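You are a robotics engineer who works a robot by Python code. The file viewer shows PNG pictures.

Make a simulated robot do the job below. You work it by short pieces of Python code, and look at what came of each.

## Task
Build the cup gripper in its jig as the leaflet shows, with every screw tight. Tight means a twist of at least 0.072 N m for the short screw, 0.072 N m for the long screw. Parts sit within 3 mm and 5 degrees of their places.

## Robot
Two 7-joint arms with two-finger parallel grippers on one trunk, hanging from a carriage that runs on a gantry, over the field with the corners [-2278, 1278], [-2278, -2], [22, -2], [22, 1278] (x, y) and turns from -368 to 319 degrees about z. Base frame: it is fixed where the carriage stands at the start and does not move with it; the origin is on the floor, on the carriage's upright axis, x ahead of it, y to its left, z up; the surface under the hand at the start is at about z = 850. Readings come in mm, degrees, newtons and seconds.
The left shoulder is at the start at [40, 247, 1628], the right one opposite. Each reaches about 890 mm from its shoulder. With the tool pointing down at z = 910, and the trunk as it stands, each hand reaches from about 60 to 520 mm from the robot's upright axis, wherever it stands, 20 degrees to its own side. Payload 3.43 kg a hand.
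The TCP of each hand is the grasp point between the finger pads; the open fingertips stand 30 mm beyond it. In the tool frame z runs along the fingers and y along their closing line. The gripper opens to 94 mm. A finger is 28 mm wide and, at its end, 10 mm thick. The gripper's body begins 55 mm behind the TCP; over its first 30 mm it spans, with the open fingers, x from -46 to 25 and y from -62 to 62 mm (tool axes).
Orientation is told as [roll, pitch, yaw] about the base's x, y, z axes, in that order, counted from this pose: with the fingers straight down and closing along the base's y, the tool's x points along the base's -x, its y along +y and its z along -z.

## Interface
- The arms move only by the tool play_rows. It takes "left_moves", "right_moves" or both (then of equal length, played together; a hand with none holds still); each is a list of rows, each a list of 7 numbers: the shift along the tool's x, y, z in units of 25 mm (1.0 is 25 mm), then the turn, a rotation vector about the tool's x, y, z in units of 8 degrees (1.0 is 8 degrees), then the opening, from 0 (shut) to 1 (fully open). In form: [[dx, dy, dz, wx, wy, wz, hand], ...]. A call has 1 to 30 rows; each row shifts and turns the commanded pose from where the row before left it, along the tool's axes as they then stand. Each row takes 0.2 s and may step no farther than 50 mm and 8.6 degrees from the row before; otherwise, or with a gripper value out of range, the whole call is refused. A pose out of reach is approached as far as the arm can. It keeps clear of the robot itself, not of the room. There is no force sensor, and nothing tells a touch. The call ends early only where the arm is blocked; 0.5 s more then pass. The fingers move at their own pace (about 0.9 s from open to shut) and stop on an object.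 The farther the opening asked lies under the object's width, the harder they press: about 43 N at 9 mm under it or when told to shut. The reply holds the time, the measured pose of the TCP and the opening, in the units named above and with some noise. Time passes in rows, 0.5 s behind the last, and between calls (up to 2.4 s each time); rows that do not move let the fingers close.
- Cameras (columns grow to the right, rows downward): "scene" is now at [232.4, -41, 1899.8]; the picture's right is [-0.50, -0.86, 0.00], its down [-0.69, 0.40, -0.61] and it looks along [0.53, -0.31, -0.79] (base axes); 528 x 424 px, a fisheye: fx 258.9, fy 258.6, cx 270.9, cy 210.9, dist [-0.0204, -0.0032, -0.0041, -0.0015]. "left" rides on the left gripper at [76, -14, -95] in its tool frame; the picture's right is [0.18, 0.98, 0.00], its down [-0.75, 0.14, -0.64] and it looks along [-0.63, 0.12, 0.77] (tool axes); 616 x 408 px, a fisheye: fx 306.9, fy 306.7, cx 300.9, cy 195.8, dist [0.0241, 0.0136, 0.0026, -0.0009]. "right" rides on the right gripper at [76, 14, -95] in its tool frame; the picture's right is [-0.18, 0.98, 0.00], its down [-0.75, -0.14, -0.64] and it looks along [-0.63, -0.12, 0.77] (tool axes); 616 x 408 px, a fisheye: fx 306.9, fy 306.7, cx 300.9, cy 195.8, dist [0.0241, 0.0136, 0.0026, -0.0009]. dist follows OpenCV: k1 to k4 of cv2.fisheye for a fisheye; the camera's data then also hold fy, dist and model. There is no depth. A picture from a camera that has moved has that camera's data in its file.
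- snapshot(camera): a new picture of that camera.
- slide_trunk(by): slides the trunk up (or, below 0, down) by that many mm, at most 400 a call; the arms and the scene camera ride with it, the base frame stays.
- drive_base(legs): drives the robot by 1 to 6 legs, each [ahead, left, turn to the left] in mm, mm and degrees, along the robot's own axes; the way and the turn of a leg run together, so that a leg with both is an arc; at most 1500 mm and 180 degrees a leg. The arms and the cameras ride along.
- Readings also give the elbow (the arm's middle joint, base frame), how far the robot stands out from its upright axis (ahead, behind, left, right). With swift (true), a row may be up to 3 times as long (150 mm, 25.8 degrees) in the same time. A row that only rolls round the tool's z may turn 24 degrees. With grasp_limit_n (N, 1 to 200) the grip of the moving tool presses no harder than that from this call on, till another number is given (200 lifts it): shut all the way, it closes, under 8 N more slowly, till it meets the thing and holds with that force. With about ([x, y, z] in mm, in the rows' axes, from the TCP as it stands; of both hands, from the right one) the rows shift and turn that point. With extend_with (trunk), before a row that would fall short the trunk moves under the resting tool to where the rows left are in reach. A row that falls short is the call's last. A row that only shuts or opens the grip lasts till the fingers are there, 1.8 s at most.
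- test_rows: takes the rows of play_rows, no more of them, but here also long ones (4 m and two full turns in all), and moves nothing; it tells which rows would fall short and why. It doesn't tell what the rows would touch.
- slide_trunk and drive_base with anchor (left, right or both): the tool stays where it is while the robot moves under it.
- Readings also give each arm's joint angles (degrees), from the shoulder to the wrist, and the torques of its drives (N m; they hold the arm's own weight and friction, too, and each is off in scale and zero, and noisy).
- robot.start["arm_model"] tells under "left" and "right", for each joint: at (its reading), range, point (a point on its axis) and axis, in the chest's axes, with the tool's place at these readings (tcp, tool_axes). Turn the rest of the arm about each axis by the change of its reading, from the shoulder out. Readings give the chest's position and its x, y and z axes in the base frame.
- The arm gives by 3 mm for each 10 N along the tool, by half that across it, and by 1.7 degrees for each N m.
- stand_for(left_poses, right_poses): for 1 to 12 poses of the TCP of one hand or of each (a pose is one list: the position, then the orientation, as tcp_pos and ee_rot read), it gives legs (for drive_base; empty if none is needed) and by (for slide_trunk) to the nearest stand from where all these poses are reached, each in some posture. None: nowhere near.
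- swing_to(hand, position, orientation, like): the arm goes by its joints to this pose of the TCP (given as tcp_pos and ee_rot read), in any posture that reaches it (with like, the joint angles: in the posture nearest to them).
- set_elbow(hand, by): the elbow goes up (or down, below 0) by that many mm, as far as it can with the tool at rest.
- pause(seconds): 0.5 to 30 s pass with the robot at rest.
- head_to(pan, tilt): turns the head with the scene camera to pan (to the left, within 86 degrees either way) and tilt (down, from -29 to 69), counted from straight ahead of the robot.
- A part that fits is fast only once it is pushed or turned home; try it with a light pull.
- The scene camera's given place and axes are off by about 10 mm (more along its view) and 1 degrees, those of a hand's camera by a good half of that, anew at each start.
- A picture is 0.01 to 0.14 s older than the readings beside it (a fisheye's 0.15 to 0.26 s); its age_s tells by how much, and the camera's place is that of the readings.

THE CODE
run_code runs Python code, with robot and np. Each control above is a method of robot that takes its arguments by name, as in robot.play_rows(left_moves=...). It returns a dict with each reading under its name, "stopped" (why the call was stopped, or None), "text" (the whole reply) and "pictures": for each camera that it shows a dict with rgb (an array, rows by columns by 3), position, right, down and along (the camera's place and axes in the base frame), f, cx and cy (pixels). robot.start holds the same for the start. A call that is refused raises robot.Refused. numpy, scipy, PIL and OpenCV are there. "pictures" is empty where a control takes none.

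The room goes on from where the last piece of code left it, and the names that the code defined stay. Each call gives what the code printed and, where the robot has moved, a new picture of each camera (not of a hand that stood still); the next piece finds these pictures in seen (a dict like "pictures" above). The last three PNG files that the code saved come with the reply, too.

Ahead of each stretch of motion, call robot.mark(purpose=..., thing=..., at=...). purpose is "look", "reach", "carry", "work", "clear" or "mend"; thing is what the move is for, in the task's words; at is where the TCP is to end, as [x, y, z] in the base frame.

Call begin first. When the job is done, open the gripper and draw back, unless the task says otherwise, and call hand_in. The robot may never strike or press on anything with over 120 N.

Request:
begin()

```text
The code runs in /workdir/runs/start0.
time_s: 0.0
left_tcp_pos: [517.0, 82.1, 1201.7]
left_ee_rot: [0.0, 0.0, 0.0]
left_finger_gap: 93.9
left_joint angles: [20.0, -5.5, -20.7, 85.3, 7.5, -106.1, 14.1]
left_joint torques: [15.98, -5.26, -0.76, 9.02, 0.13, 0.04, -0.05]
left_elbow: [181.2, 204.9, 1321.2]
right_tcp_pos: [301.3, -250.5, 1160.2]
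right_ee_rot: [0.0, 0.0, -0.1]
right_finger_gap: 94.0
right_joint angles: [-22.0, -1.1, 1.9, 124.6, -1.6, -102.6, -0.6]
right_joint torques: [2.97, 0.4, 0.04, 8.58, 0.08, -0.03, -0.01]
right_elbow: [-58.9, -237.0, 1303.5]
trunk travel left (down, up): [-781.0, 0.0]
robot x, y, heading: [-1.1, 1.3, 0.3]
stands out: [563.0, 120.0, 309.0, 314.0]
chest position: [-0.0, 1.4, 1629.3]
chest axes: [[1.0, 0.0, 0.0], [0.0, 1.0, 0.0], [0.0, 0.0, 1.0]]
head pan, tilt: [-30.2, 52.6]
at 0 s; pictures: scene, right, left
```

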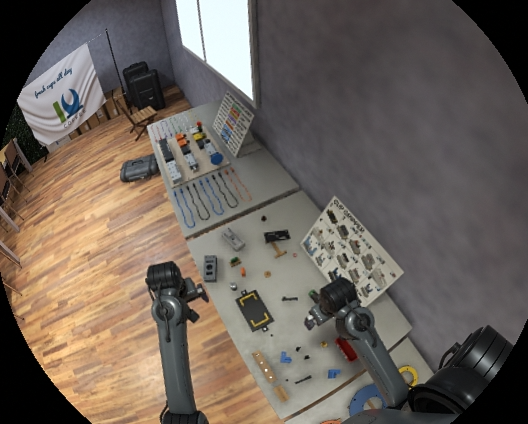

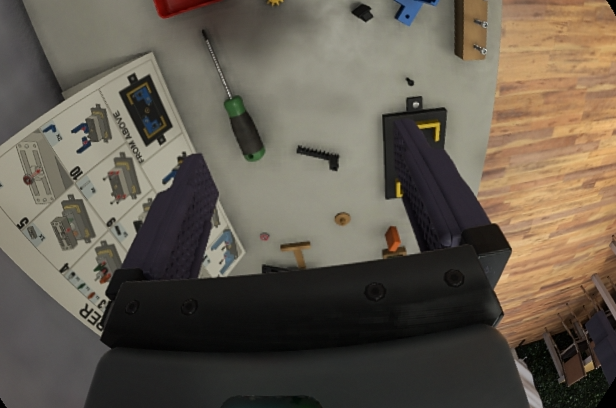

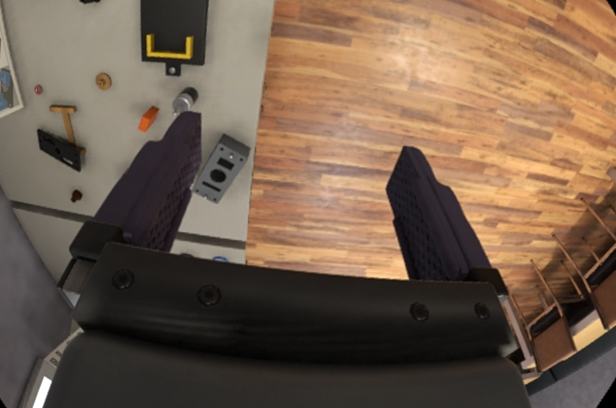

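```python
import numpy as np, cv2, os, json
from PIL import Image
print(os.getcwd())
s=robot.start
for k,v in s.items():
    if k not in('pictures','text'): print(k,v)
for c,p in s['pictures'].items():
    print(c,{k:v for k,v in p.items() if k!='rgb'})
def save(rgb,name,sc=3,box=None):
    im=Image.fromarray(np.asarray(rgb).astype(np.uint8))
    if box: im=im.crop(box)
    im=im.resize((int(im.width*sc),int(im.height*sc)),Image.LANCZOS); im.save(name); return name
save(s['pictures']['scene']['rgb'],'a.png',5,(170,180,430,424))
save(s['pictures']['right']['rgb'],'b.png',2.5)
print([m for m in dir(robot) if not m.startswith('_')])
```

```text
/workdir/runs/start0
stopped None
time_s 0.0
left_tcp_pos [517.0, 82.1, 1201.7]
left_ee_rot [0.0, 0.0, 0.0]
left_finger_gap 93.9
left_joint angles [20.0, -5.5, -20.7, 85.3, 7.5, -106.1, 14.1]
left_joint torques [15.98, -5.26, -0.76, 9.02, 0.13, 0.04, -0.05]
left_elbow [181.2, 204.9, 1321.2]
right_tcp_pos [301.3, -250.5, 1160.2]
right_ee_rot [0.0, 0.0, -0.1]
right_finger_gap 94.0
right_joint angles [-22.0, -1.1, 1.9, 124.6, -1.6, -102.6, -0.6]
right_joint torques [2.97, 0.4, 0.04, 8.58, 0.08, -0.03, -0.01]
right_elbow [-58.9, -237.0, 1303.5]
trunk travel left (down, up) [-781.0, 0.0]
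robot x, y, heading [-1.1, 1.3, 0.3]
stands out [563.0, 120.0, 309.0, 314.0]
chest position [-0.0, 1.4, 1629.3]
chest axes [[1.0, 0.0, 0.0], [0.0, 1.0, 0.0], [0.0, 0.0, 1.0]]
head pan, tilt [-30.2, 52.6]
arm_model {'left': {'at': [20.02, -5.52, -20.68, 85.32, 7.5, -106.08, 14.07], 'range': [[-66.0, 170.0], [-23.0, 147.0], [-147.0, 147.0], [2.0, 144.0], [-84.0, 84.0], [-115.0, 115.0], [-172.0, 172.0]], 'point': [[40.0, 173.2, 0.0], [40.0, 246.2, 0.0], [74.6, 236.4, -95.0], [182.6, 202.6, -305.8], [443.5, 99.1, -258.1], [516.4, 80.9, -236.5], [516.4, 80.9, -291.5]], 'axis': [[0.0, -1.0, 0.0], [0.9396, 0.0, 0.3423], [-0.3407, 0.0962, 0.9352], [-0.3626, -0.9312, -0.0363], [-0.2688, 0.0672, 0.9609], [-0.2431, -0.97, -0.0002], [-0.0001, -0.0002, 1.0]], 'slides': [False, False, False, False, False, False, False], 'tcp': [516.4, 80.9, -426.5], 'tool_axes': [[-1.0, 0.0, -0.0001], [0.0, 1.0, 0.0002], [0.0001, 0.0002, -1.0]]}, 'right': {'at': [-22.02, -1.12, 1.86, 124.62, -1.57, -102.58, -0.62], 'range': [[-66.0, 170.0], [-23.0, 147.0], [-147.0, 147.0], [2.0, 144.0], [-84.0, 84.0], [-115.0, 115.0], [-172.0, 172.0]], 'point': [[40.0, -173.2, 0.0], [40.0, -246.2, 0.0], [1.9, -244.2, -94.2], [-58.1, -240.6, -325.7], [224.8, -251.3, -294.6], [301.1, -252.2, -277.6], [301.1, -252.2, -332.6]], 'axis': [[0.0, -1.0, 0.0], [-0.927, 0.0, 0.375], [-0.3749, 0.0196, -0.9268], [-0.0375, -0.9993, -0.006], [0.2177, -0.0023, -0.976], [-0.0107, -0.9999, 0.0], [-0.0001, 0.0, -1.0]], 'slides': [False, False, False, False, False, False, False], 'tcp': [301.1, -252.2, -467.6], 'tool_axes': [[-1.0, -0.0001, 0.0001], [-0.0001, 1.0, 0.0], [-0.0001, 0.0, -1.0]]}}
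scene {'position': array([ 232.4,  -41. , 1899.8]), 'right': array([-0.5025, -0.8646,  0.    ]), 'down': array([-0.6866,  0.3991, -0.6078]), 'along': array([ 0.5255, -0.3054, -0.7941]), 'f': 258.9, 'cx': 270.9, 'cy': 210.9, 'fy': 258.6, 'dist': array([-0.0204, -0.0032, -0.0041, -0.0015]), 'model': 'fisheye', 'age_s': 0.172}
right {'position': array([ 224.2, -235.9, 1253.8]), 'right': array([1.842e-01, 9.829e-01, 2.000e-04]), 'down': array([ 0.7538, -0.1414,  0.6417]), 'along': array([ 0.6307, -0.1181, -0.7669]), 'f': 306.9, 'cx': 300.9, 'cy': 195.8, 'fy': 306.7, 'dist': array([ 0.0241,  0.0136,  0.0026, -0.0009]), 'model': 'fisheye', 'age_s': 0.217}
left {'position': array([ 439.6,   67.1, 1296.9]), 'right': array([-1.839e-01,  9.829e-01,  2.000e-04]), 'down': array([0.7528, 0.1408, 0.6429]), 'along': array([ 0.6319,  0.1183, -0.7659]), 'f': 306.9, 'cx': 300.9, 'cy': 195.8, 'fy': 306.7, 'dist': array([ 0.0241,  0.0136,  0.0026, -0.0009]), 'model': 'fisheye', 'age_s': 0.237}
['Refused', 'start']
at 0 s; pictures: a.png, b.png
```

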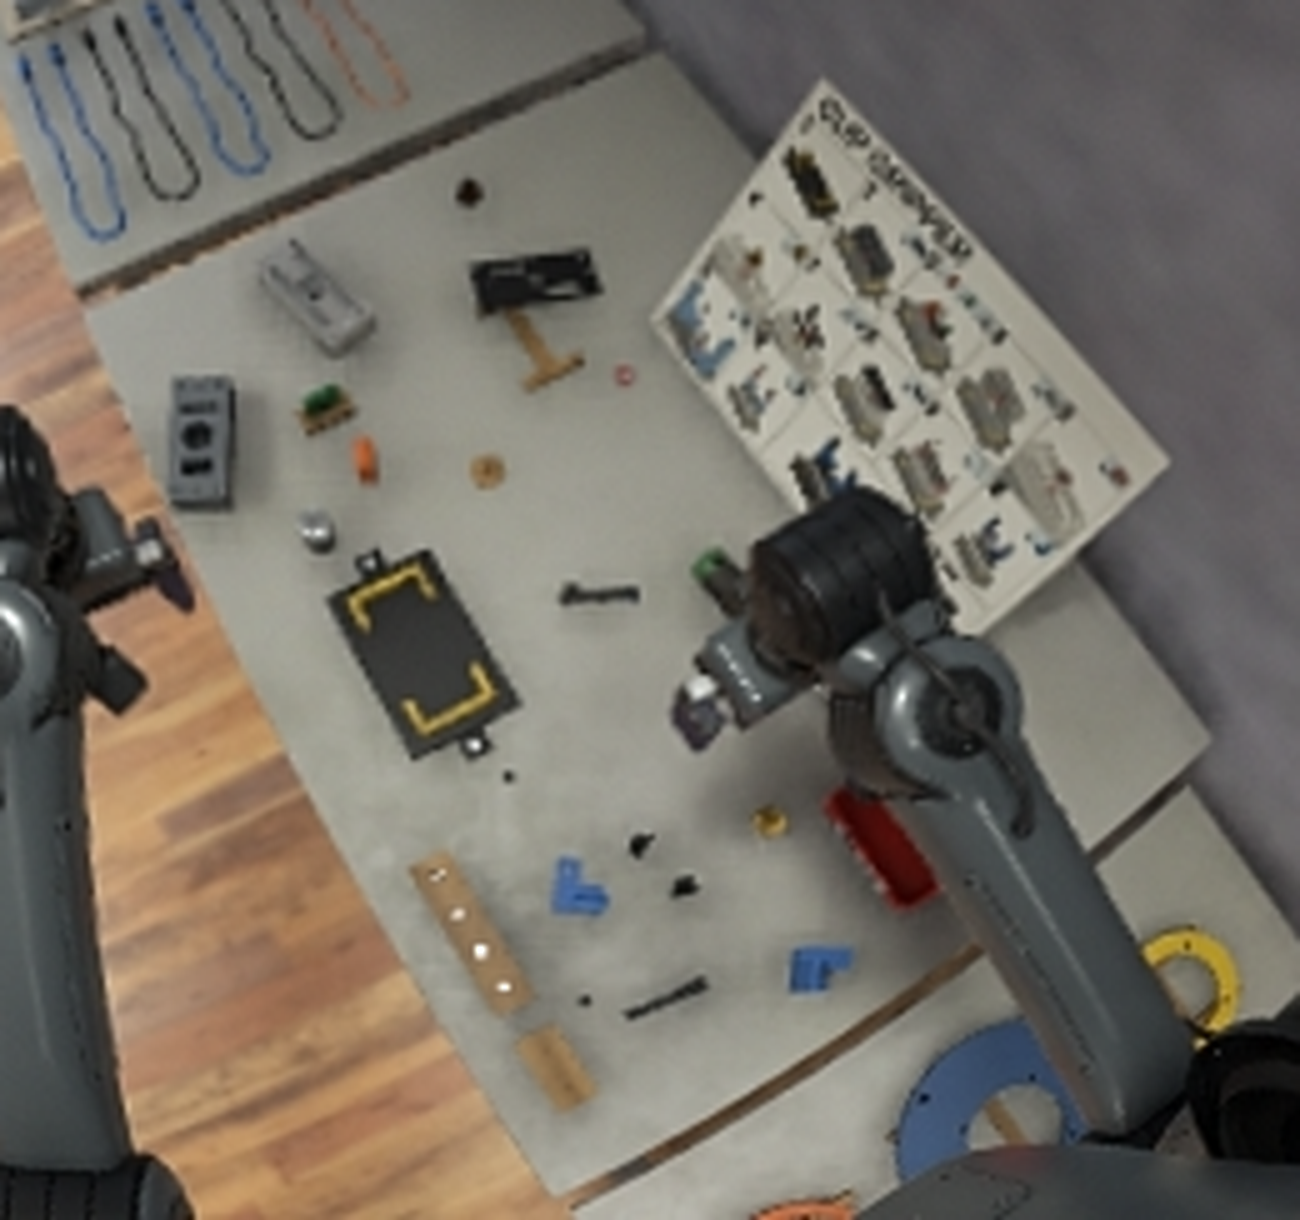

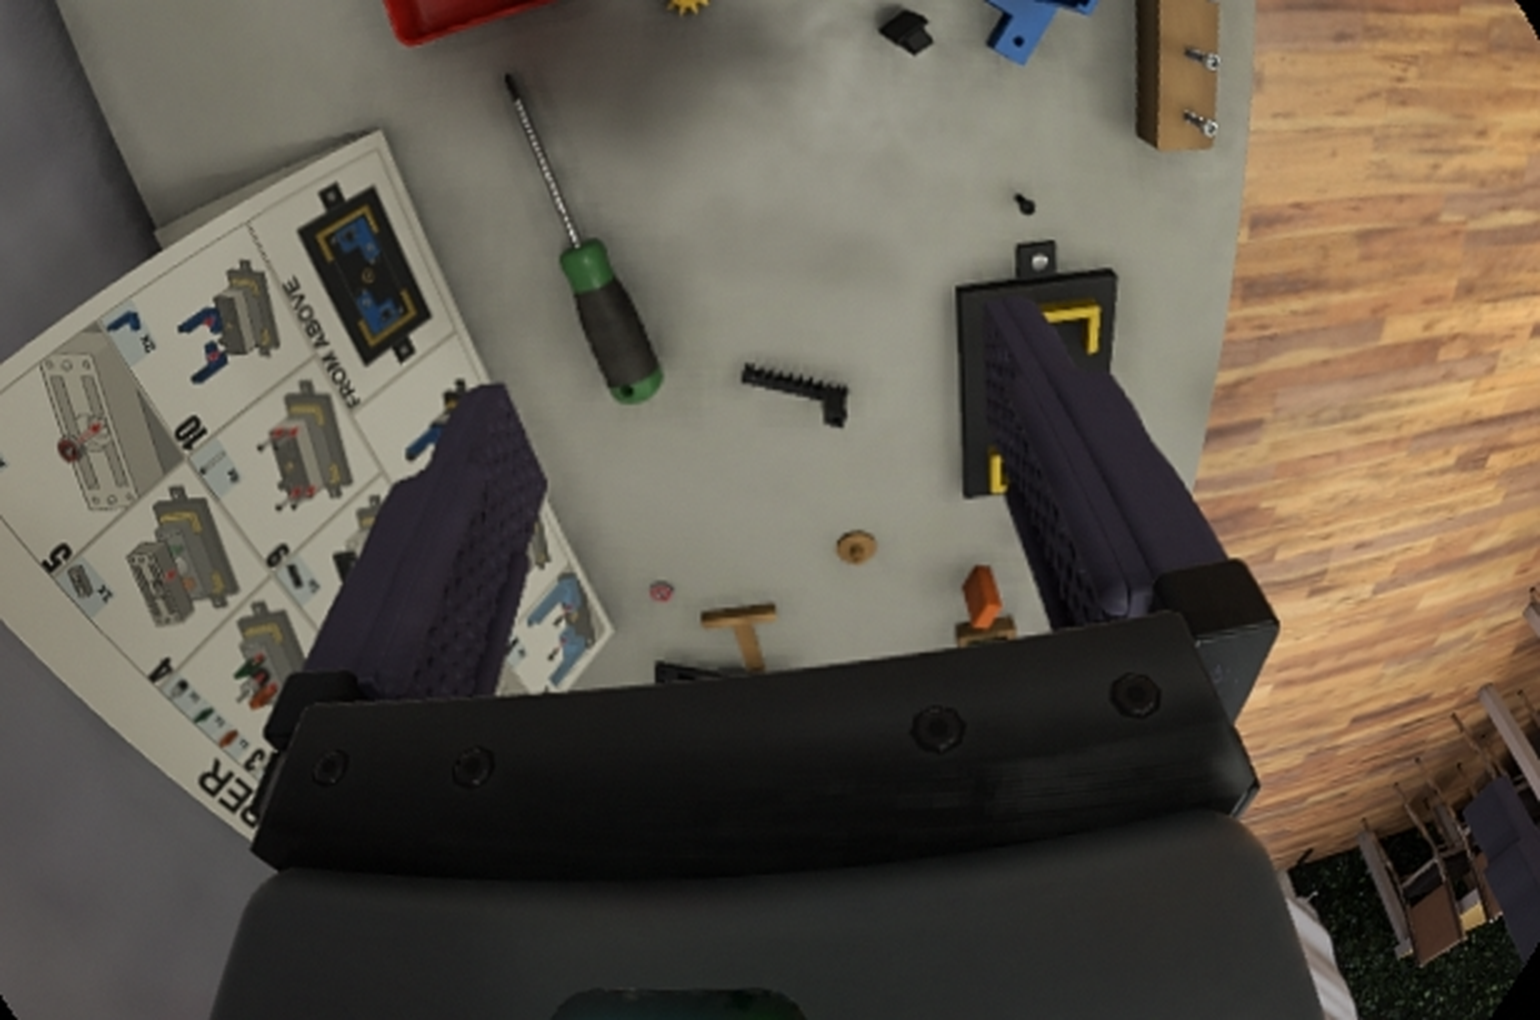

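```python
from scipy.spatial.transform import Rotation as Rot
def camR(p): return np.stack([p['right'],p['down'],p['along']],1)
def proj(p,X):
    X=np.asarray(X,float); sh=X.shape[:-1]; X=X.reshape(-1,3)
    c=(X-p['position'])@camR(p)
    r=np.hypot(c[:,0],c[:,1]); th=np.arctan2(r,c[:,2]); k=p['dist']
    td=th*(1+k[0]*th**2+k[1]*th**4+k[2]*th**6+k[3]*th**8)
    r=np.maximum(r,1e-9)
    return np.stack([p['cx']+p['f']*td*c[:,0]/r,p['cy']+p['fy']*td*c[:,1]/r],1).reshape(*sh,2)
def ray(p,uv):
    x=(uv[0]-p['cx'])/p['f']; y=(uv[1]-p['cy'])/p['fy']; td=np.hypot(x,y); k=p['dist']; th=td
    for i in range(20): th=td/(1+k[0]*th**2+k[1]*th**4+k[2]*th**6+k[3]*th**8)
    d=np.array([x/max(td,1e-9)*np.sin(th),y/max(td,1e-9)*np.sin(th),np.cos(th)])
    d=camR(p)@d
    return d/np.linalg.norm(d)
def onz(p,uv,z=850):
    d=ray(p,uv); return p['position']+d*(z-p['position'][2])/d[2]
def tri(obs):
    A=np.zeros((3,3));b=np.zeros(3)
    for p,uv in obs:
        d=ray(p,uv);M=np.eye(3)-np.outer(d,d);A+=M;b+=M@p['position']
    X=np.linalg.solve(A,b)
    return X,[np.round(proj(p,X)-uv,1) for p,uv in obs]
def plane_view(p,O,U,V,w,h,s,rgb=None):
    # picture of plane O+U*u+V*v, s px per mm
    uu,vv=np.meshgrid(np.arange(int(w*s))/s,np.arange(int(h*s))/s)
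    X=np.asarray(O,float)+uu[...,None]*np.asarray(U,float)+vv[...,None]*np.asarray(V,float)
    m=proj(p,X).astype(np.float32)
    return cv2.remap(np.asarray(p['rgb'] if rgb is None else rgb).astype(np.uint8),m[...,0],m[...,1],cv2.INTER_CUBIC)
def top(p,x0,x1,y0,y1,z=850,s=2,grid=50,name=None,rgb=None):
    # view: x to the right, y up
    im=plane_view(p,[x0,y1,z],[1,0,0],[0,-1,0],x1-x0,y1-y0,s,rgb).copy()
    if grid:
        for x in np.arange(np.ceil(x0/grid)*grid,x1,grid):
            u=int(round((x-x0)*s)); cv2.line(im,(u,0),(u,8),(255,255,0),1); cv2.putText(im,'%g'%x,(u+2,20),0,0.4,(255,255,0),1)
            for y in np.arange(np.ceil(y0/grid)*grid,y1,grid):
                v=int(round((y1-y)*s)); cv2.drawMarker(im,(u,v),(0,255,255),cv2.MARKER_CROSS,5,1)
        for y in np.arange(np.ceil(y0/grid)*grid,y1,grid):
            v=int(round((y1-y)*s)); cv2.line(im,(0,v),(8,v),(255,255,0),1); cv2.putText(im,'%g'%y,(10,v+4),0,0.4,(255,255,0),1)
    if name: Image.fromarray(im).save(name)
    return im
P0=s['pictures']
top(P0['scene'],0,1000,-800,50,name='a.png',s=1.4)
top(P0['right'],0,1000,-800,50,name='b.png',s=1.4)
top(P0['left'],0,1000,-800,50,name='c.png',s=1.4);
```

```text
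at 0 s; pictures: a.png, b.png, c.png
```

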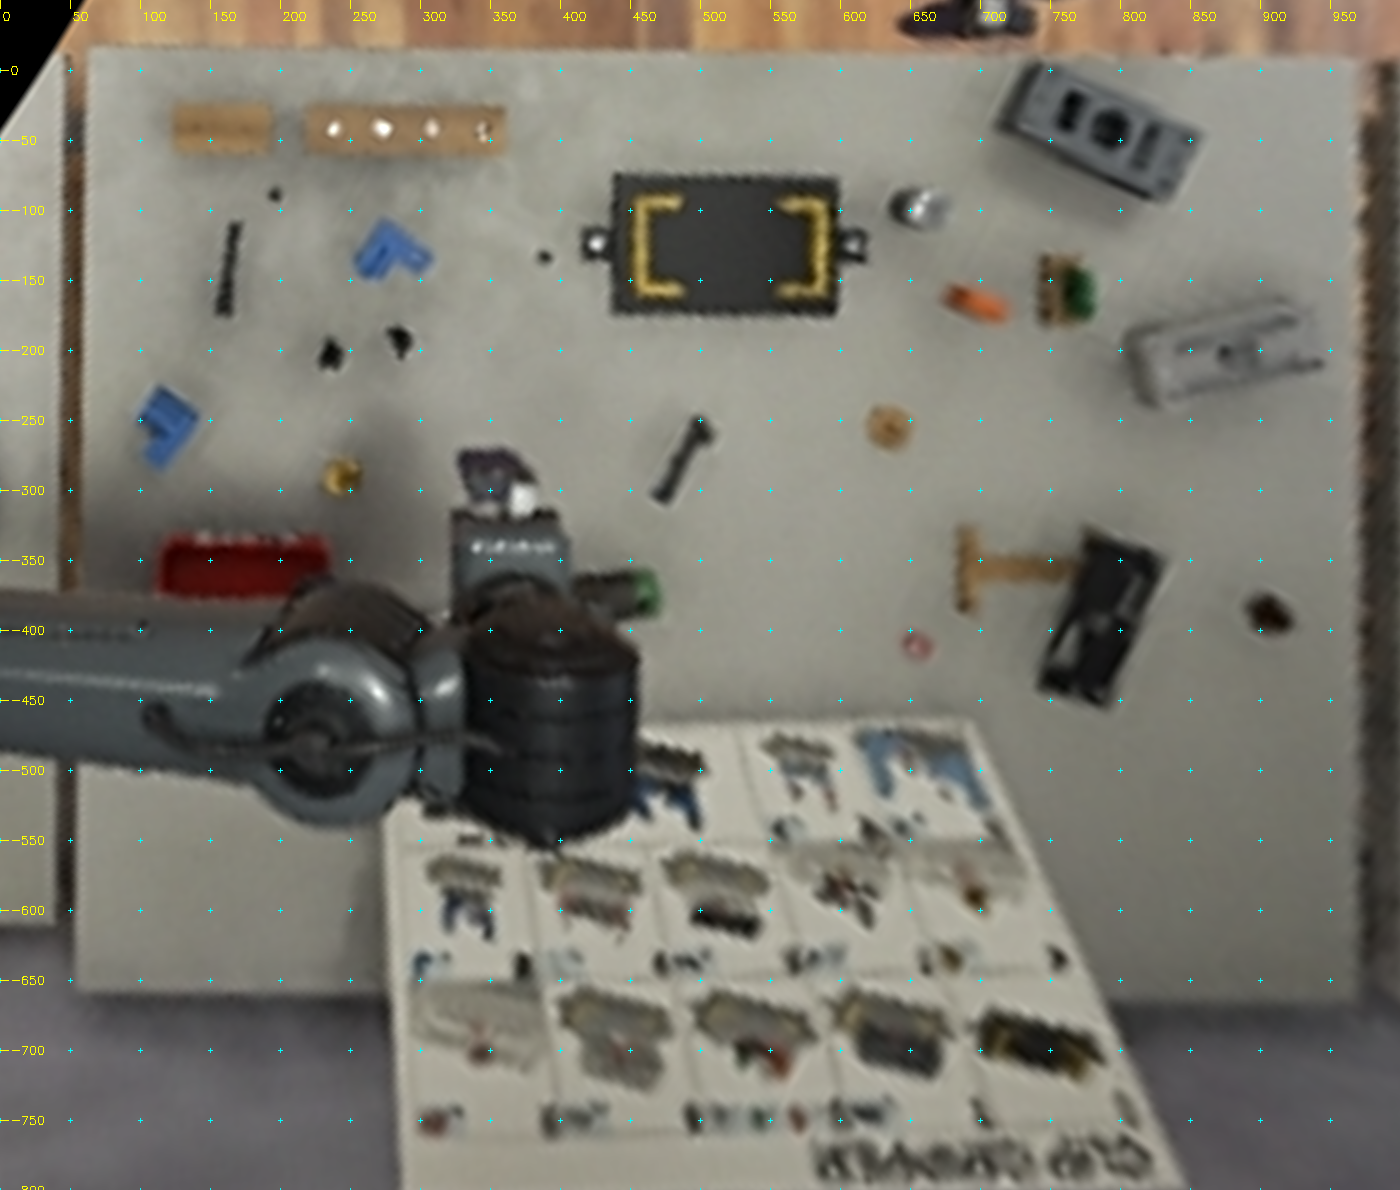

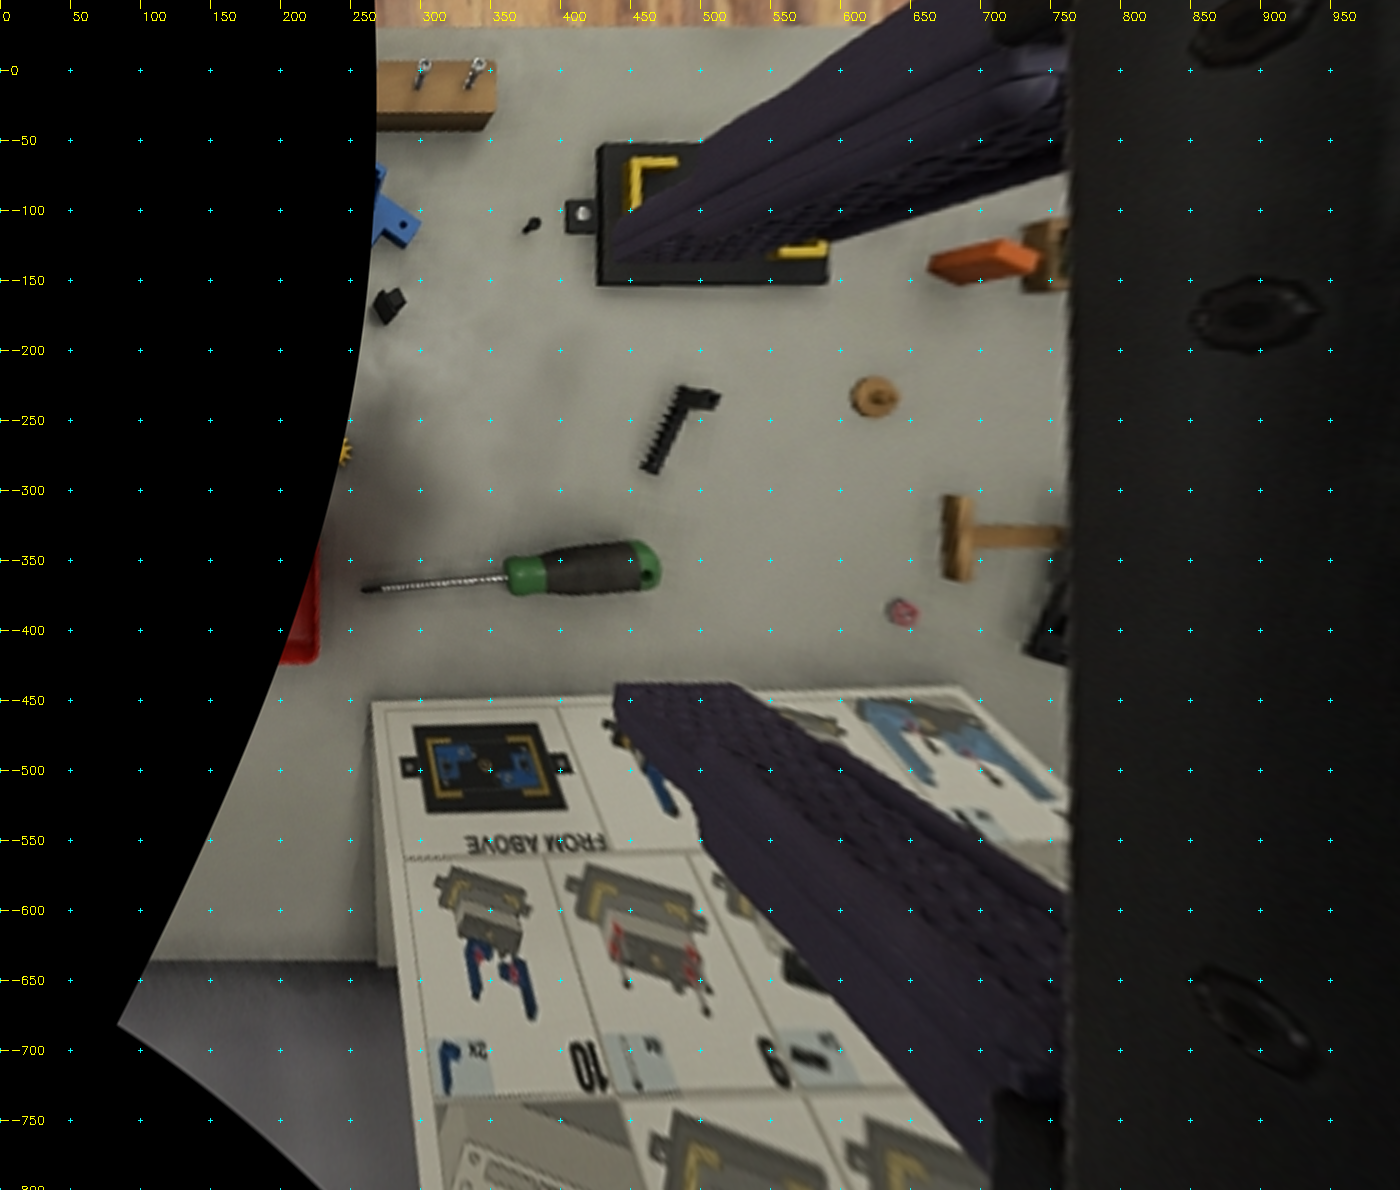

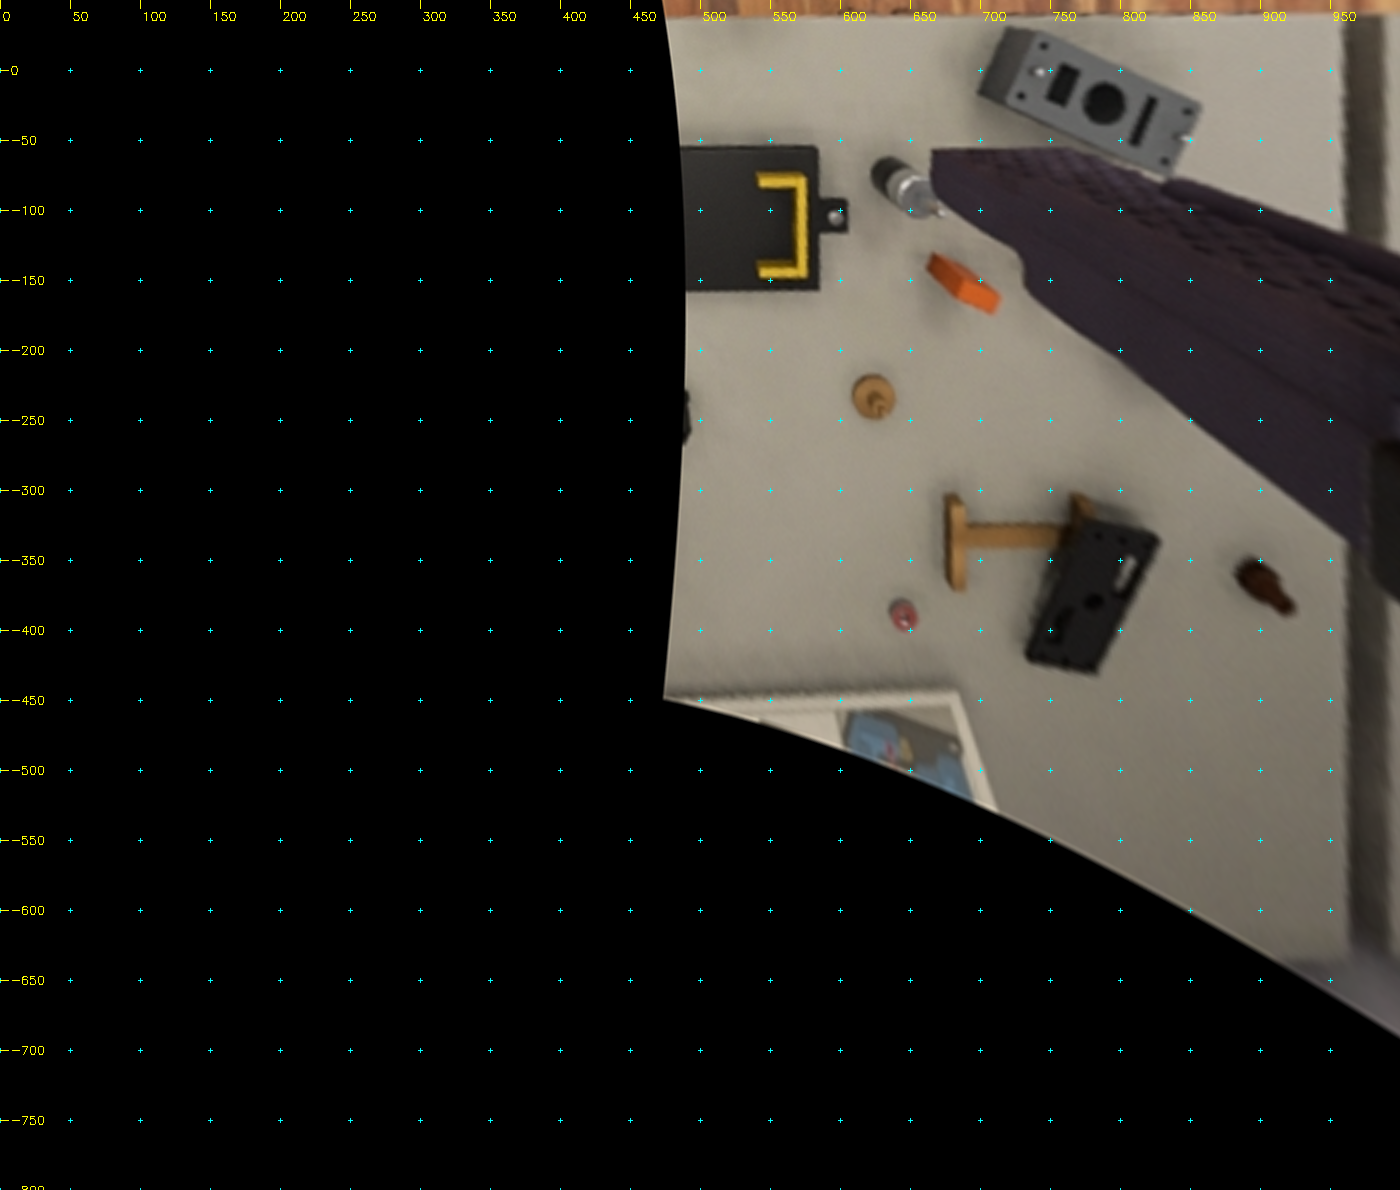

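```python
ps=P0['scene'];pr=P0['right'];pl=P0['left']
print(onz(pr,(153,51.5)),onz(pr,(246,253)),onz(ps,(300,243.5)))
# top corners: assume x equals bottom corners' x
for uv,x in (((334.5,195.5),690),((403.8,272),275)):
    d=ray(ps,uv); print(d)
    for z in (950,1000,1050,1100): print(z,onz(ps,uv,z))
d=ray(pr,(0,145));print(pr['position']+d*(265-pr['position'][0])/d[0])
# noise check of snapshots
a=robot.snapshot(camera='right'); print(a.keys()); print(a['text'])
```

```text
[ 265.69745681 -449.56888735  850.        ] [ 688.04409437 -439.17542     850.        ] [ 691.34947911 -465.91319941  850.        ]
[ 0.42697135 -0.52962164 -0.73293682]
950 [ 785.70470661 -727.32741374  950.        ]
1000 [ 756.57727417 -691.19731194 1000.        ]
1050 [ 727.44984173 -655.06721015 1050.        ]
1100 [ 698.32240929 -618.93710835 1100.        ]
[ 0.04196844 -0.59058861 -0.80588072]
950 [ 281.86342699 -737.05966053  950.        ]
1000 [ 279.25954054 -700.41722736 1000.        ]
1050 [ 276.65565409 -663.77479419 1050.        ]
1100 [ 274.05176764 -627.13236102 1100.        ]
[ 265.         -549.27737013 1057.70514119]
dict_keys(['stopped', 'text', 'taken', 'pictures'])
taken
at 0 s; pictures: none, as the robot has not moved
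```

```python
for i in range(5):
    a=robot.snapshot(camera='right'); p=a['pictures']['right']; print(p['position'],p['along'],p['right'],p['age_s'])
print(a['taken'])
R0=np.diag([-1.,1,-1])
def Rrpy(r,p,y): return Rot.from_euler('xyz',[r,p,y],degrees=True).as_matrix()@R0
def rpy(R): return Rot.from_matrix(R@R0).as_euler('xyz',degrees=True)
def Rz(a): return Rot.from_euler('z',a,degrees=True).as_matrix()
def Ryt(yaw,tilt=0,lean=0):
    # yaw about z; tilt>0: the fingers point toward the tool's -x (away from the camera side)
    return Rz(yaw)@Rot.from_euler('y',-tilt,degrees=True).as_matrix()@Rot.from_euler('x',lean,degrees=True).as_matrix()@R0
print(Ryt(-90,36).round(2))
CMD={'left':[np.array([516.6,81.3,1201.6]),Rrpy(0,0,0),1.0],'right':[np.array([301.2,-251.3,1160.3]),Rrpy(0,0,0),1.0]}
def mkrows(start,wps,v=40,w=7.5,nmin=1):
    # wps: list of (pos,R,grip[,v]); returns rows and the end state
    p,R,g=start; rows=[]
    for wp in wps:
        q=p if wp[0] is None else np.array(wp[0],float); Q=R if wp[1] is None else wp[1]; h=g if wp[2] is None else wp[2]
        vv=wp[3] if len(wp)>3 else v
        rv=Rot.from_matrix(R.T@Q).as_rotvec(degrees=True)
        ww=w
        if np.hypot(rv[0],rv[1])<1e-6 and np.linalg.norm(q-p)<1e-6: ww=20
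        n=max(nmin,int(np.ceil(np.linalg.norm(q-p)/vv-1e-9)),int(np.ceil(np.linalg.norm(rv)/ww-1e-9)))
        dR=Rot.from_rotvec(rv/n,degrees=True).as_matrix(); dp=(q-p)/n
        for i in range(n):
            rows.append([*(R.T@dp/25),*(rv/n/8),float(h)]); R=R@dR
        p,R,g=q,Q,h
    return [[float(x) for x in r] for r in rows],[p,R,g]
def test(hand,wps,**k):
    rows,e=mkrows(CMD[hand],wps,**k); r=robot.test_rows(**{hand+'_moves':rows[:30]}); print(len(rows),r['text'])
test('right',[((478,-410,1075),Ryt(-90,36),1)])
```

```text
[ 224.2 -235.9 1253.8] [ 0.6307 -0.1181 -0.7669] [1.842e-01 9.829e-01 2.000e-04] 0.217
[ 224.2 -235.9 1253.8] [ 0.6307 -0.1181 -0.7669] [1.842e-01 9.829e-01 2.000e-04] 0.217
[ 224.2 -235.9 1253.8] [ 0.6307 -0.1181 -0.7669] [1.842e-01 9.829e-01 2.000e-04] 0.217
[ 224.2 -235.9 1253.8] [ 0.6307 -0.1181 -0.7669] [1.842e-01 9.829e-01 2.000e-04] 0.217
[ 224.2 -235.9 1253.8] [ 0.6307 -0.1181 -0.7669] [1.842e-01 9.829e-01 2.000e-04] 0.217

[[-0.    1.    0.  ]
 [ 0.81  0.   -0.59]
 [-0.59  0.   -0.81]]
13 every row is in reach
at 0 s; pictures: scene
```

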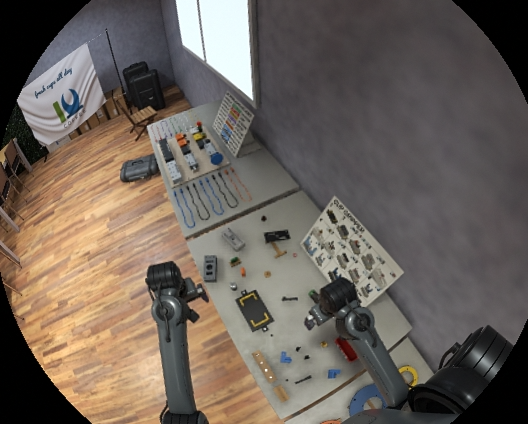

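```python
LOG=[]   # (tag, camera, picture, reading)
LAST={}
def keep(r,tag):
    global LAST
    LAST=r
    for c,p in r.get('pictures',{}).items(): LOG.append((tag,c,p,{k:v for k,v in r.items() if k not in('pictures','text')}))
def brief(r,hand):
    print(hand,'t',r['time_s'],'stop',r['stopped'],'pos',r[hand+'_tcp_pos'],'rot',r[hand+'_ee_rot'],'gap',r[hand+'_finger_gap'],'| cmd',np.round(CMD[hand][0],1),np.round(rpy(CMD[hand][1]),1))
    print('   q',r[hand+'_joint angles'],'tau',r[hand+'_joint torques'],'chest',r['chest position'],r['robot x, y, heading'])
def go(hand,wps,tag='',v=40,w=7.5,quiet=False,**k):
    rows,e=mkrows(CMD[hand],wps,v=v,w=w)
    for i in range(0,len(rows),30):
        r=robot.play_rows(**{hand+'_moves':rows[i:i+30]},**k)
        if r['stopped']: print('STOPPED',r['text']); break
    CMD[hand]=e; keep(r,tag)
    if not quiet: brief(r,hand)
    return r
for c,p in P0.items(): LOG.append(('start',c,p,{k:v for k,v in s.items() if k not in('pictures','text')}))
robot.mark(purpose='look',thing='leaflet',at=[478,-400,1075])
r=go('right',[((478,-400,1075),Ryt(-90,36),1)],'leaf1')
print(r['text']); print(r['pictures'].keys())
p=r['pictures']['right']
save(np.rot90(p['rgb'],2),'a.png',3)
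```

```text
right t 3.1 stop None pos [477.9, -400.3, 1074.7] rot [-0.2, -36.1, -89.9] gap 94.0 | cmd [ 478. -400. 1075.] [ -0. -36. -90.]
   q [16.8, 25.8, -38.1, 71.8, 33.7, -89.4, 85.7] tau [15.96, 5.3, 5.42, 5.94, 0.88, -0.07, 0.06] chest [-0.2, 1.4, 1629.3] [-1.1, 1.3, 0.3]
time_s: 3.1
left_tcp_pos: [516.7, 82.1, 1201.5]
left_ee_rot: [0.0, 0.0, 0.0]
left_finger_gap: 93.9
left_joint angles: [20.0, -5.5, -20.7, 85.3, 7.5, -106.1, 14.1]
left_joint torques: [16.37, -5.51, -0.8, 8.95, 0.13, 0.09, -0.04]
left_elbow: [181.2, 204.9, 1321.2]
right_tcp_pos: [477.9, -400.3, 1074.7]
right_ee_rot: [-0.2, -36.1, -89.9]
right_finger_gap: 94.0
right_joint angles: [16.8, 25.8, -38.1, 71.8, 33.7, -89.4, 85.7]
right_joint torques: [15.96, 5.3, 5.42, 5.94, 0.88, -0.07, 0.06]
right_elbow: [153.3, -374.7, 1335.5]
right joints allow a turn about the tool's z of: [160.0, -360.0]
trunk travel left (down, up): [-781.0, 0.0]
robot x, y, heading: [-1.1, 1.3, 0.3]
stands out: [563.0, 94.0, 309.0, 459.0]
chest position: [-0.2, 1.4, 1629.3]
chest axes: [[1.0, 0.0, -0.0003], [0.0, 1.0, 0.0], [0.0003, 0.0, 1.0]]
head pan, tilt: [-30.2, 52.6]
dict_keys([])
Traceback (most recent call last):
  File "code5", line 23, in <module>
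    p=r['pictures']['right']
      ~~~~~~~~~~~~~^^^^^^^^^
KeyError: 'right'
at 3 s; pictures: scene, right
```

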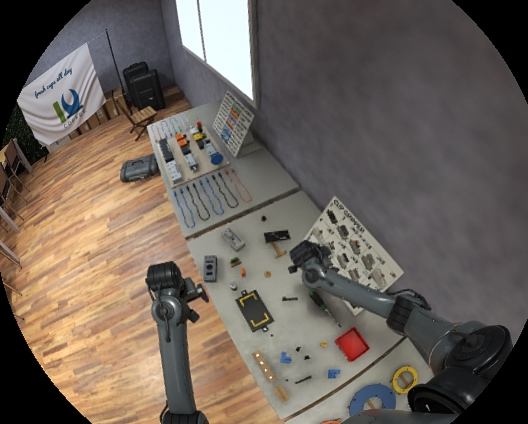

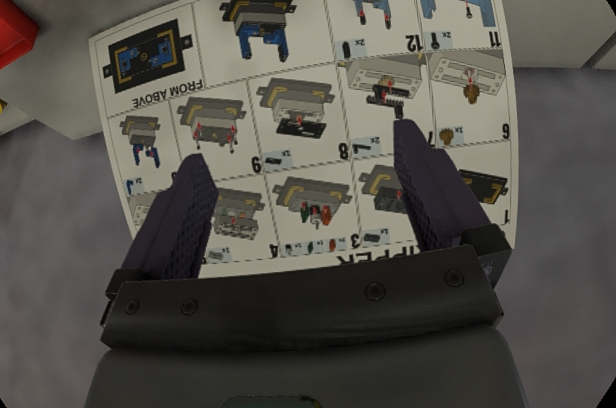

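```python
def snap(c,tag=''):
    p=robot.snapshot(camera=c)['pictures'][c]
    LOG.append((tag,c,p,{k:v for k,v in LAST.items() if k not in('pictures','text')})); return p
a=snap('right','leaf1'); b=robot.snapshot(camera='right')['pictures']['right']
print(np.abs(a['rgb'].astype(int)-b['rgb']).mean(), np.abs(a['rgb'].astype(int)-seen['right']['rgb']).mean(), a['position'],seen['right']['position'])
L1=a
S1=snap('scene','leaf1')
# corner bottom right of the leaflet (near FROM ABOVE), grid crossings
print(tri([(pr,(153,51.5)),(a,(89,38))]))
save(np.rot90(a['rgb'],2),'a.png',4,(80,110,540,408))
```

```text
3.514266880994822 1.2156464858670741 [ 492.  -281.5 1105.7] [ 492.  -281.5 1105.7]
(array([ 265.12126643, -447.02162705,  859.12591229]), [array([-1.3,  0.7]), array([-1. , -1.5])])
at 3 s; pictures: a.png
```

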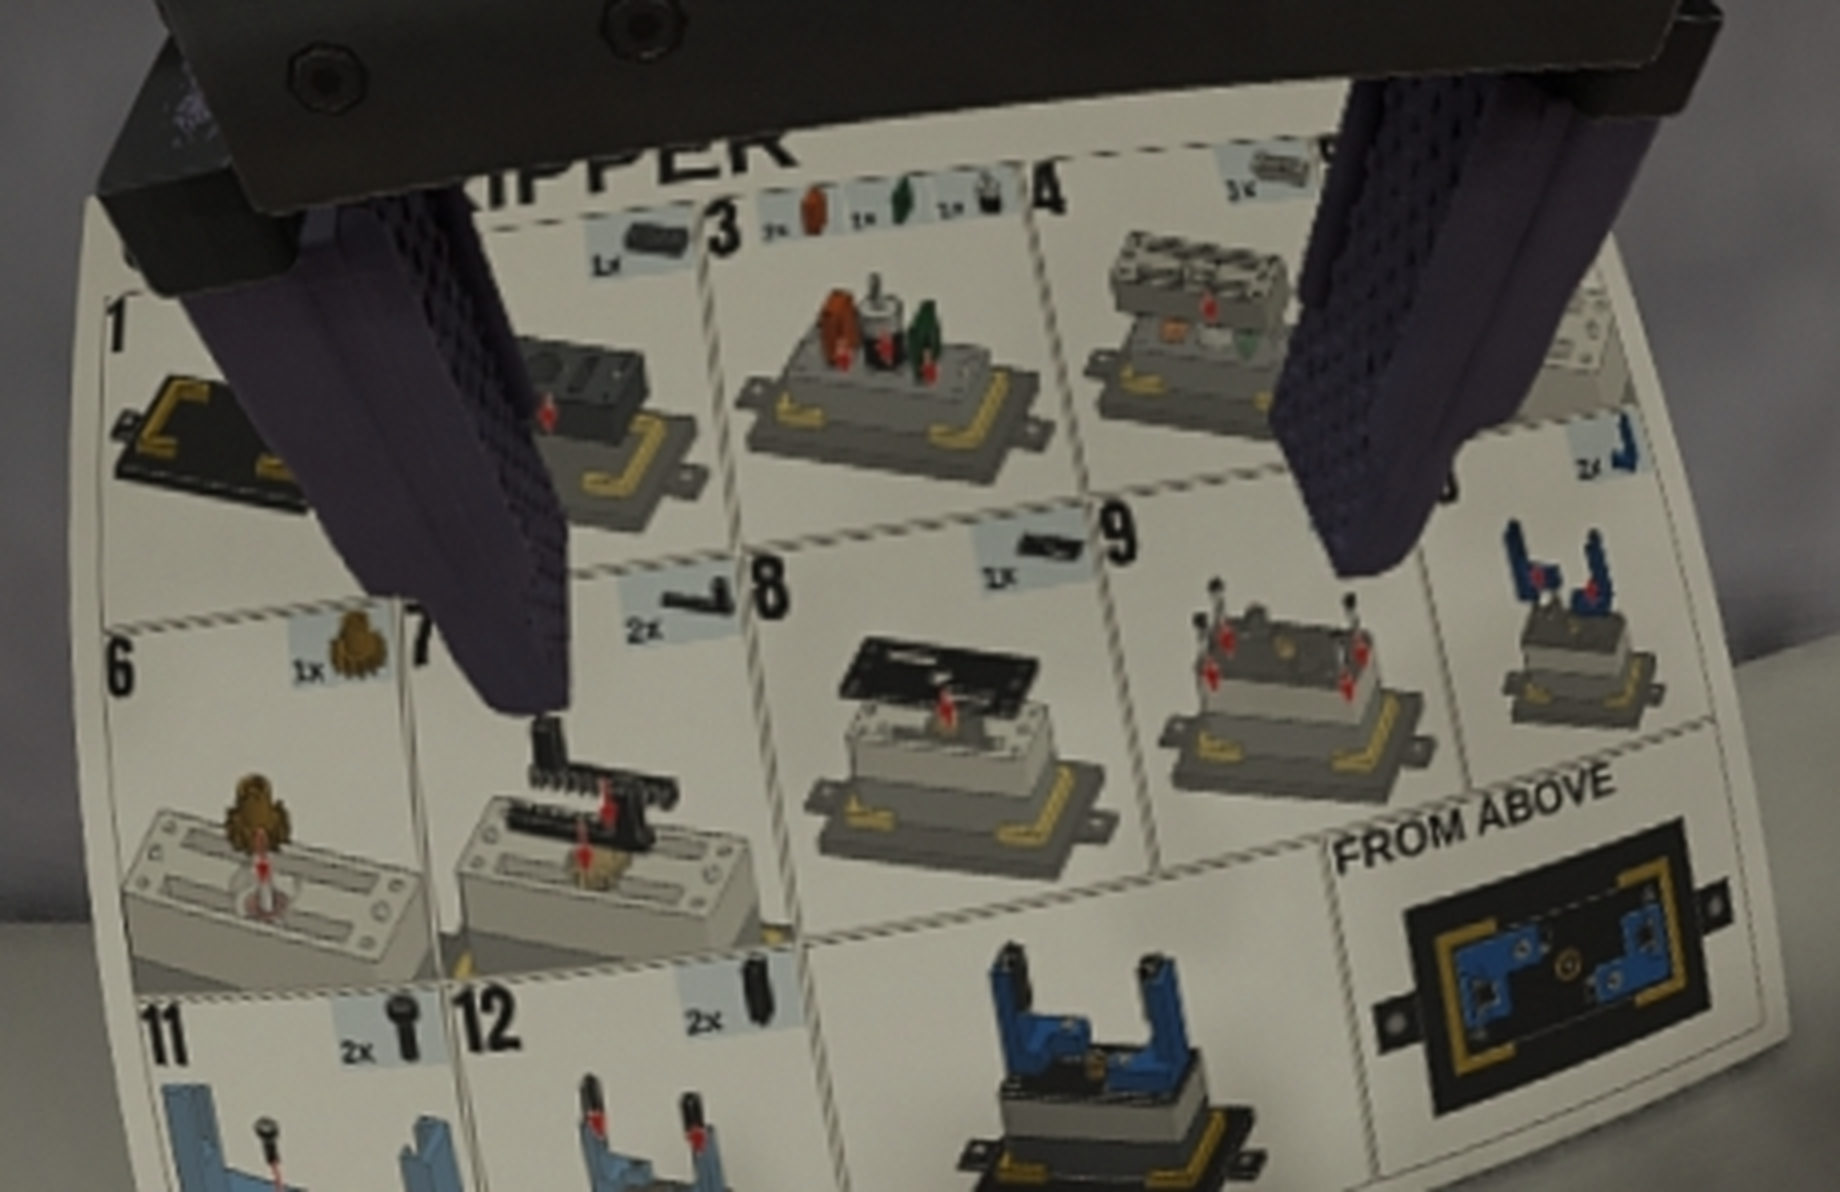

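```python
import time
def avg(c,n=6,tag=''):
    ps=[robot.snapshot(camera=c)['pictures'][c] for i in range(n)]
    p=dict(ps[0]); p['rgb']=np.clip(np.mean([q['rgb'].astype(np.float32) for q in ps],0)+.5,0,255).astype(np.uint8)
    LOG.append((tag,c,p,{k:v for k,v in LAST.items() if k not in('pictures','text')})); return p
t=time.time(); L1=avg('right',6,'leaf1'); print(time.time()-t)
def f(u,v): return (616-(80+u/4)-0.5,408-(110+v/4)-0.5)
pts=[(f(1788,1040),(153,51.5)),(f(1470,795),(75.6,182)),(f(1715,718),(99,89)),(f(1378,1178),(181,134.5)),(f(1160,875),(105.5,222))]
X=[]
for ua,ub in pts:
    x,e=tri([(L1,ua),(pr,ub)]); print(x,e); X.append(x)
```

```text
4.504786968231201
[ 265.046471   -446.5829763   859.13647806] [array([-0.8, -1.2]), array([-1.1,  0.6])]
[ 355.30091847 -512.82289007  975.02757349] [array([12.2, 40.6]), array([ 25.2, -19.2])]
[ 275.217422   -490.61562636  940.66187507] [array([-0.6, -0.8]), array([-0.7,  0.6])]
[ 391.26765272 -446.91944199  871.43595667] [array([-0.4, -0.8]), array([-0.5,  0.3])]
[ 429.13624811 -518.94859704  968.58326229] [array([10.5, 41.8]), array([ 21.2, -17.9])]
at 3 s; pictures: none, as the robot has not moved
```

```python
ta=np.radians(29)
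LV=np.array([0,-np.sin(ta),np.cos(ta)]); LN=np.array([0,np.cos(ta),np.sin(ta)]); LU=np.array([-1,-0.015,0.]); 
LB=np.array([690,-439.5,858.])  # bottom left corner as read
def leaf(p,u0=0,u1=430,v0=0,v1=300,s=3,name=None):
    im=plane_view(p,LB+LU*u0+LV*v1,LU,-LV,u1-u0,v1-v0,s)
    im=np.clip(im.astype(float)*235/np.percentile(im,90),0,255).astype(np.uint8)
    if name: Image.fromarray(im).save(name)
    return im
a=leaf(L1,-10,440,-10,320,2);b=leaf(pr,-10,440,-10,320,2)
Image.fromarray(np.hstack([a,b])).save('a.png')
```

```text
at 3 s; pictures: a.png
```

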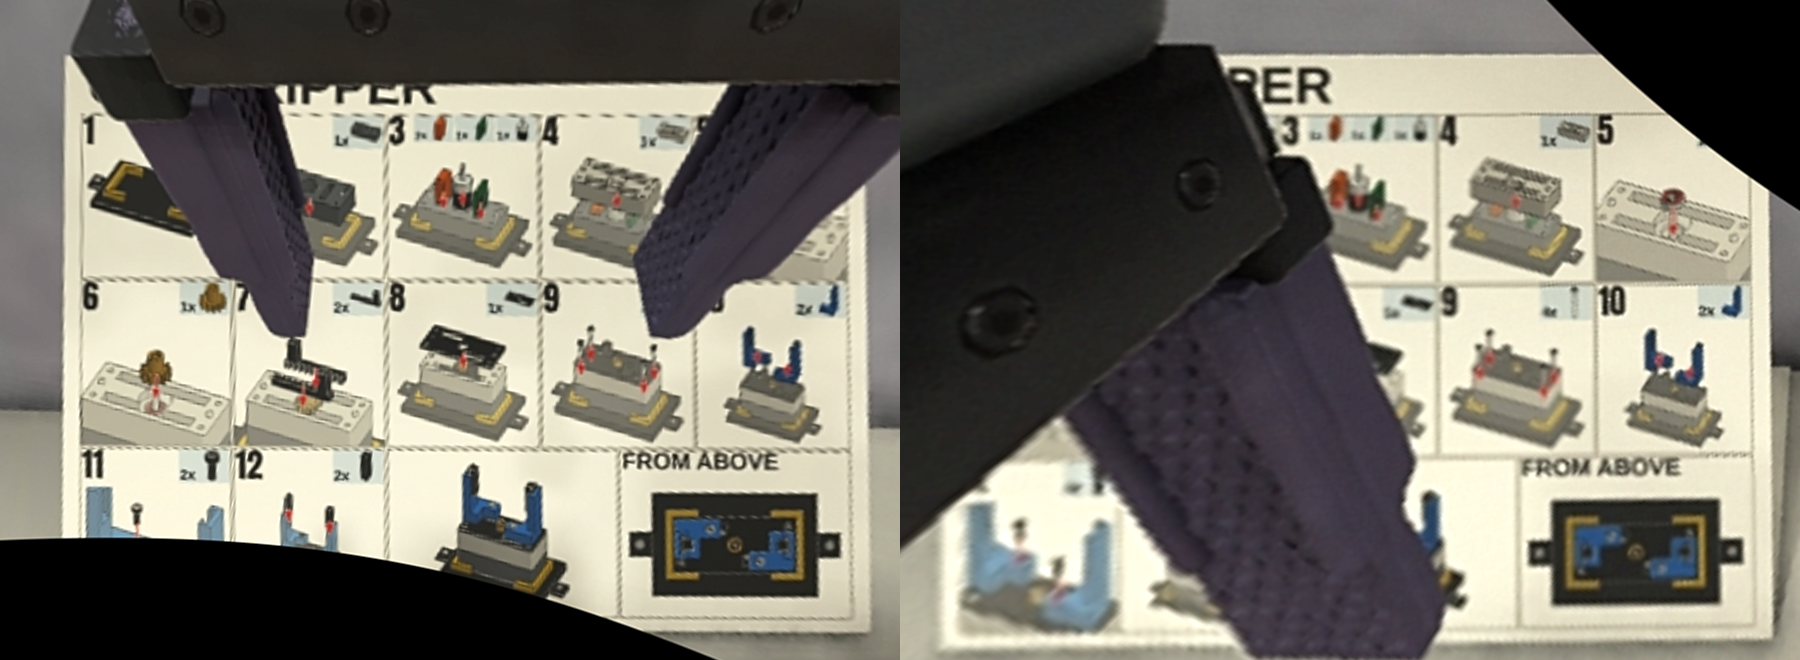

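```python
CAMT={'right':np.array([76,14,-95.]),'left':np.array([76,-14,-95.])}
def leafpose(u,v,d=176,yaw=-90,tilt=36):
    R=Ryt(yaw,tilt); c=LB+LU*u+LV*v+LN*d; t=c-R@CAMT['right']
    tip=min(((t+R@np.array([x,y,30.]))-LB)@LN for x in(-14,14) for y in(-57,57))
    return t,R,tip
V=[leafpose(275,232),leafpose(125,62),leafpose(335,66)]
for t,R,tip in V: print(t.round(0),round(tip))
test('right',[(t,R,1) for t,R,_ in V])
```

```text
[ 401. -519. 1114.] 21
[ 551. -435.  965.] 23
[ 341. -440.  969.] 20
16 right hand would fall short: row 10 (row 10: the arm is stretched; short by 26.0 mm and 0.0 degrees; another posture of the arm reaches the last pose; with extend_with the robot looks for a place from which the rows are in reach)
at 3 s; pictures: scene
```

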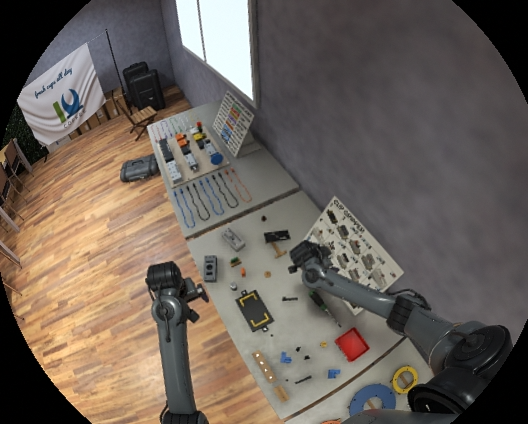

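```python
def sf(left=None,right=None):
    k={}
    if left: k['left_poses']=left
    if right: k['right_poses']=right
    r=robot.stand_for(**k); print({a:b for a,b in r.items() if a not in('pictures',)})
sf(left=[[760,-25,890,0,0,-20]])
sf(left=[[860,-180,890,0,0,15]])
sf(left=[[770,-370,890,0,0,-25]])
sf(left=[[760,-25,890,0,0,-20],[860,-180,890,0,0,15],[770,-370,890,0,0,-25],[508,-104,900,0,0,0],[645,-388,880,0,0,0]])
sf(right=[[110,-230,880,0,0,0],[508,-104,900,0,0,0],[400,-360,880,0,0,0],[508,-104,1100,0,0,0]])
```

```text
{'stopped': None, 'text': 'legs: [[0.0, 0.0, -60.0]]\nby: -400.0', 'legs': [[0.0, 0.0, -60.0]], 'by': -400.0}
{'stopped': None, 'text': 'legs: [[21.9, 0.0, 0.0], [0.0, 0.0, -90.0]]\nby: -500.0', 'legs': [[21.9, 0.0, 0.0], [0.0, 0.0, -90.0]], 'by': -500.0}
{'stopped': None, 'text': 'legs: [[21.9, 0.0, 0.0], [0.0, 0.0, -90.0]]\nby: -500.0', 'legs': [[21.9, 0.0, 0.0], [0.0, 0.0, -90.0]], 'by': -500.0}
{'stopped': None, 'text': 'legs: [[21.9, 0.0, 0.0], [0.0, 0.0, -90.0]]\nby: -400.0', 'legs': [[21.9, 0.0, 0.0], [0.0, 0.0, -90.0]], 'by': -400.0}
{'stopped': None, 'text': 'legs: [[21.9, 75.0, 0.0]]\nby: -200.0', 'legs': [[21.9, 75.0, 0.0]], 'by': -200.0}
at 3 s; pictures: scene
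```

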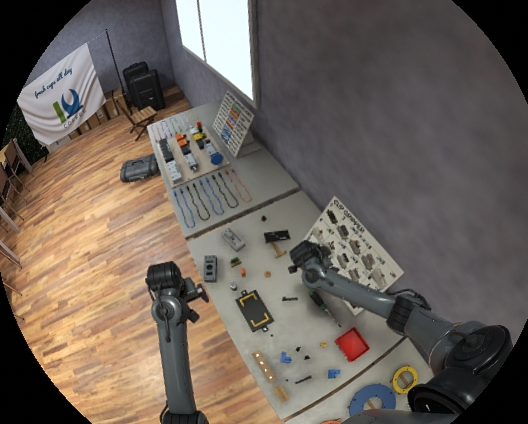

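```python
robot.mark(purpose='look',thing='leaflet',at=[float(x) for x in V[0][0]])
go('right',[(V[0][0],V[0][1],1)],'leaf2'); L2=avg('right',6,'leaf2')
leaf(L2,130,410,160,290,6,'a.png');
```

```text
right t 4.4 stop None pos [402.2, -519.9, 1113.8] rot [-0.1, -35.9, -89.9] gap 94.0 | cmd [ 401.  -519.5 1114.1] [ -0. -36. -90.]
   q [-2.4, 34.7, -15.9, 89.0, 33.5, -87.0, 73.7] tau [9.79, 11.4, 5.73, 5.74, 0.9, 0.06, 0.09] chest [0.1, 1.5, 1629.3] [-1.1, 1.3, 0.3]
at 4 s; pictures: scene, right, a.png
```

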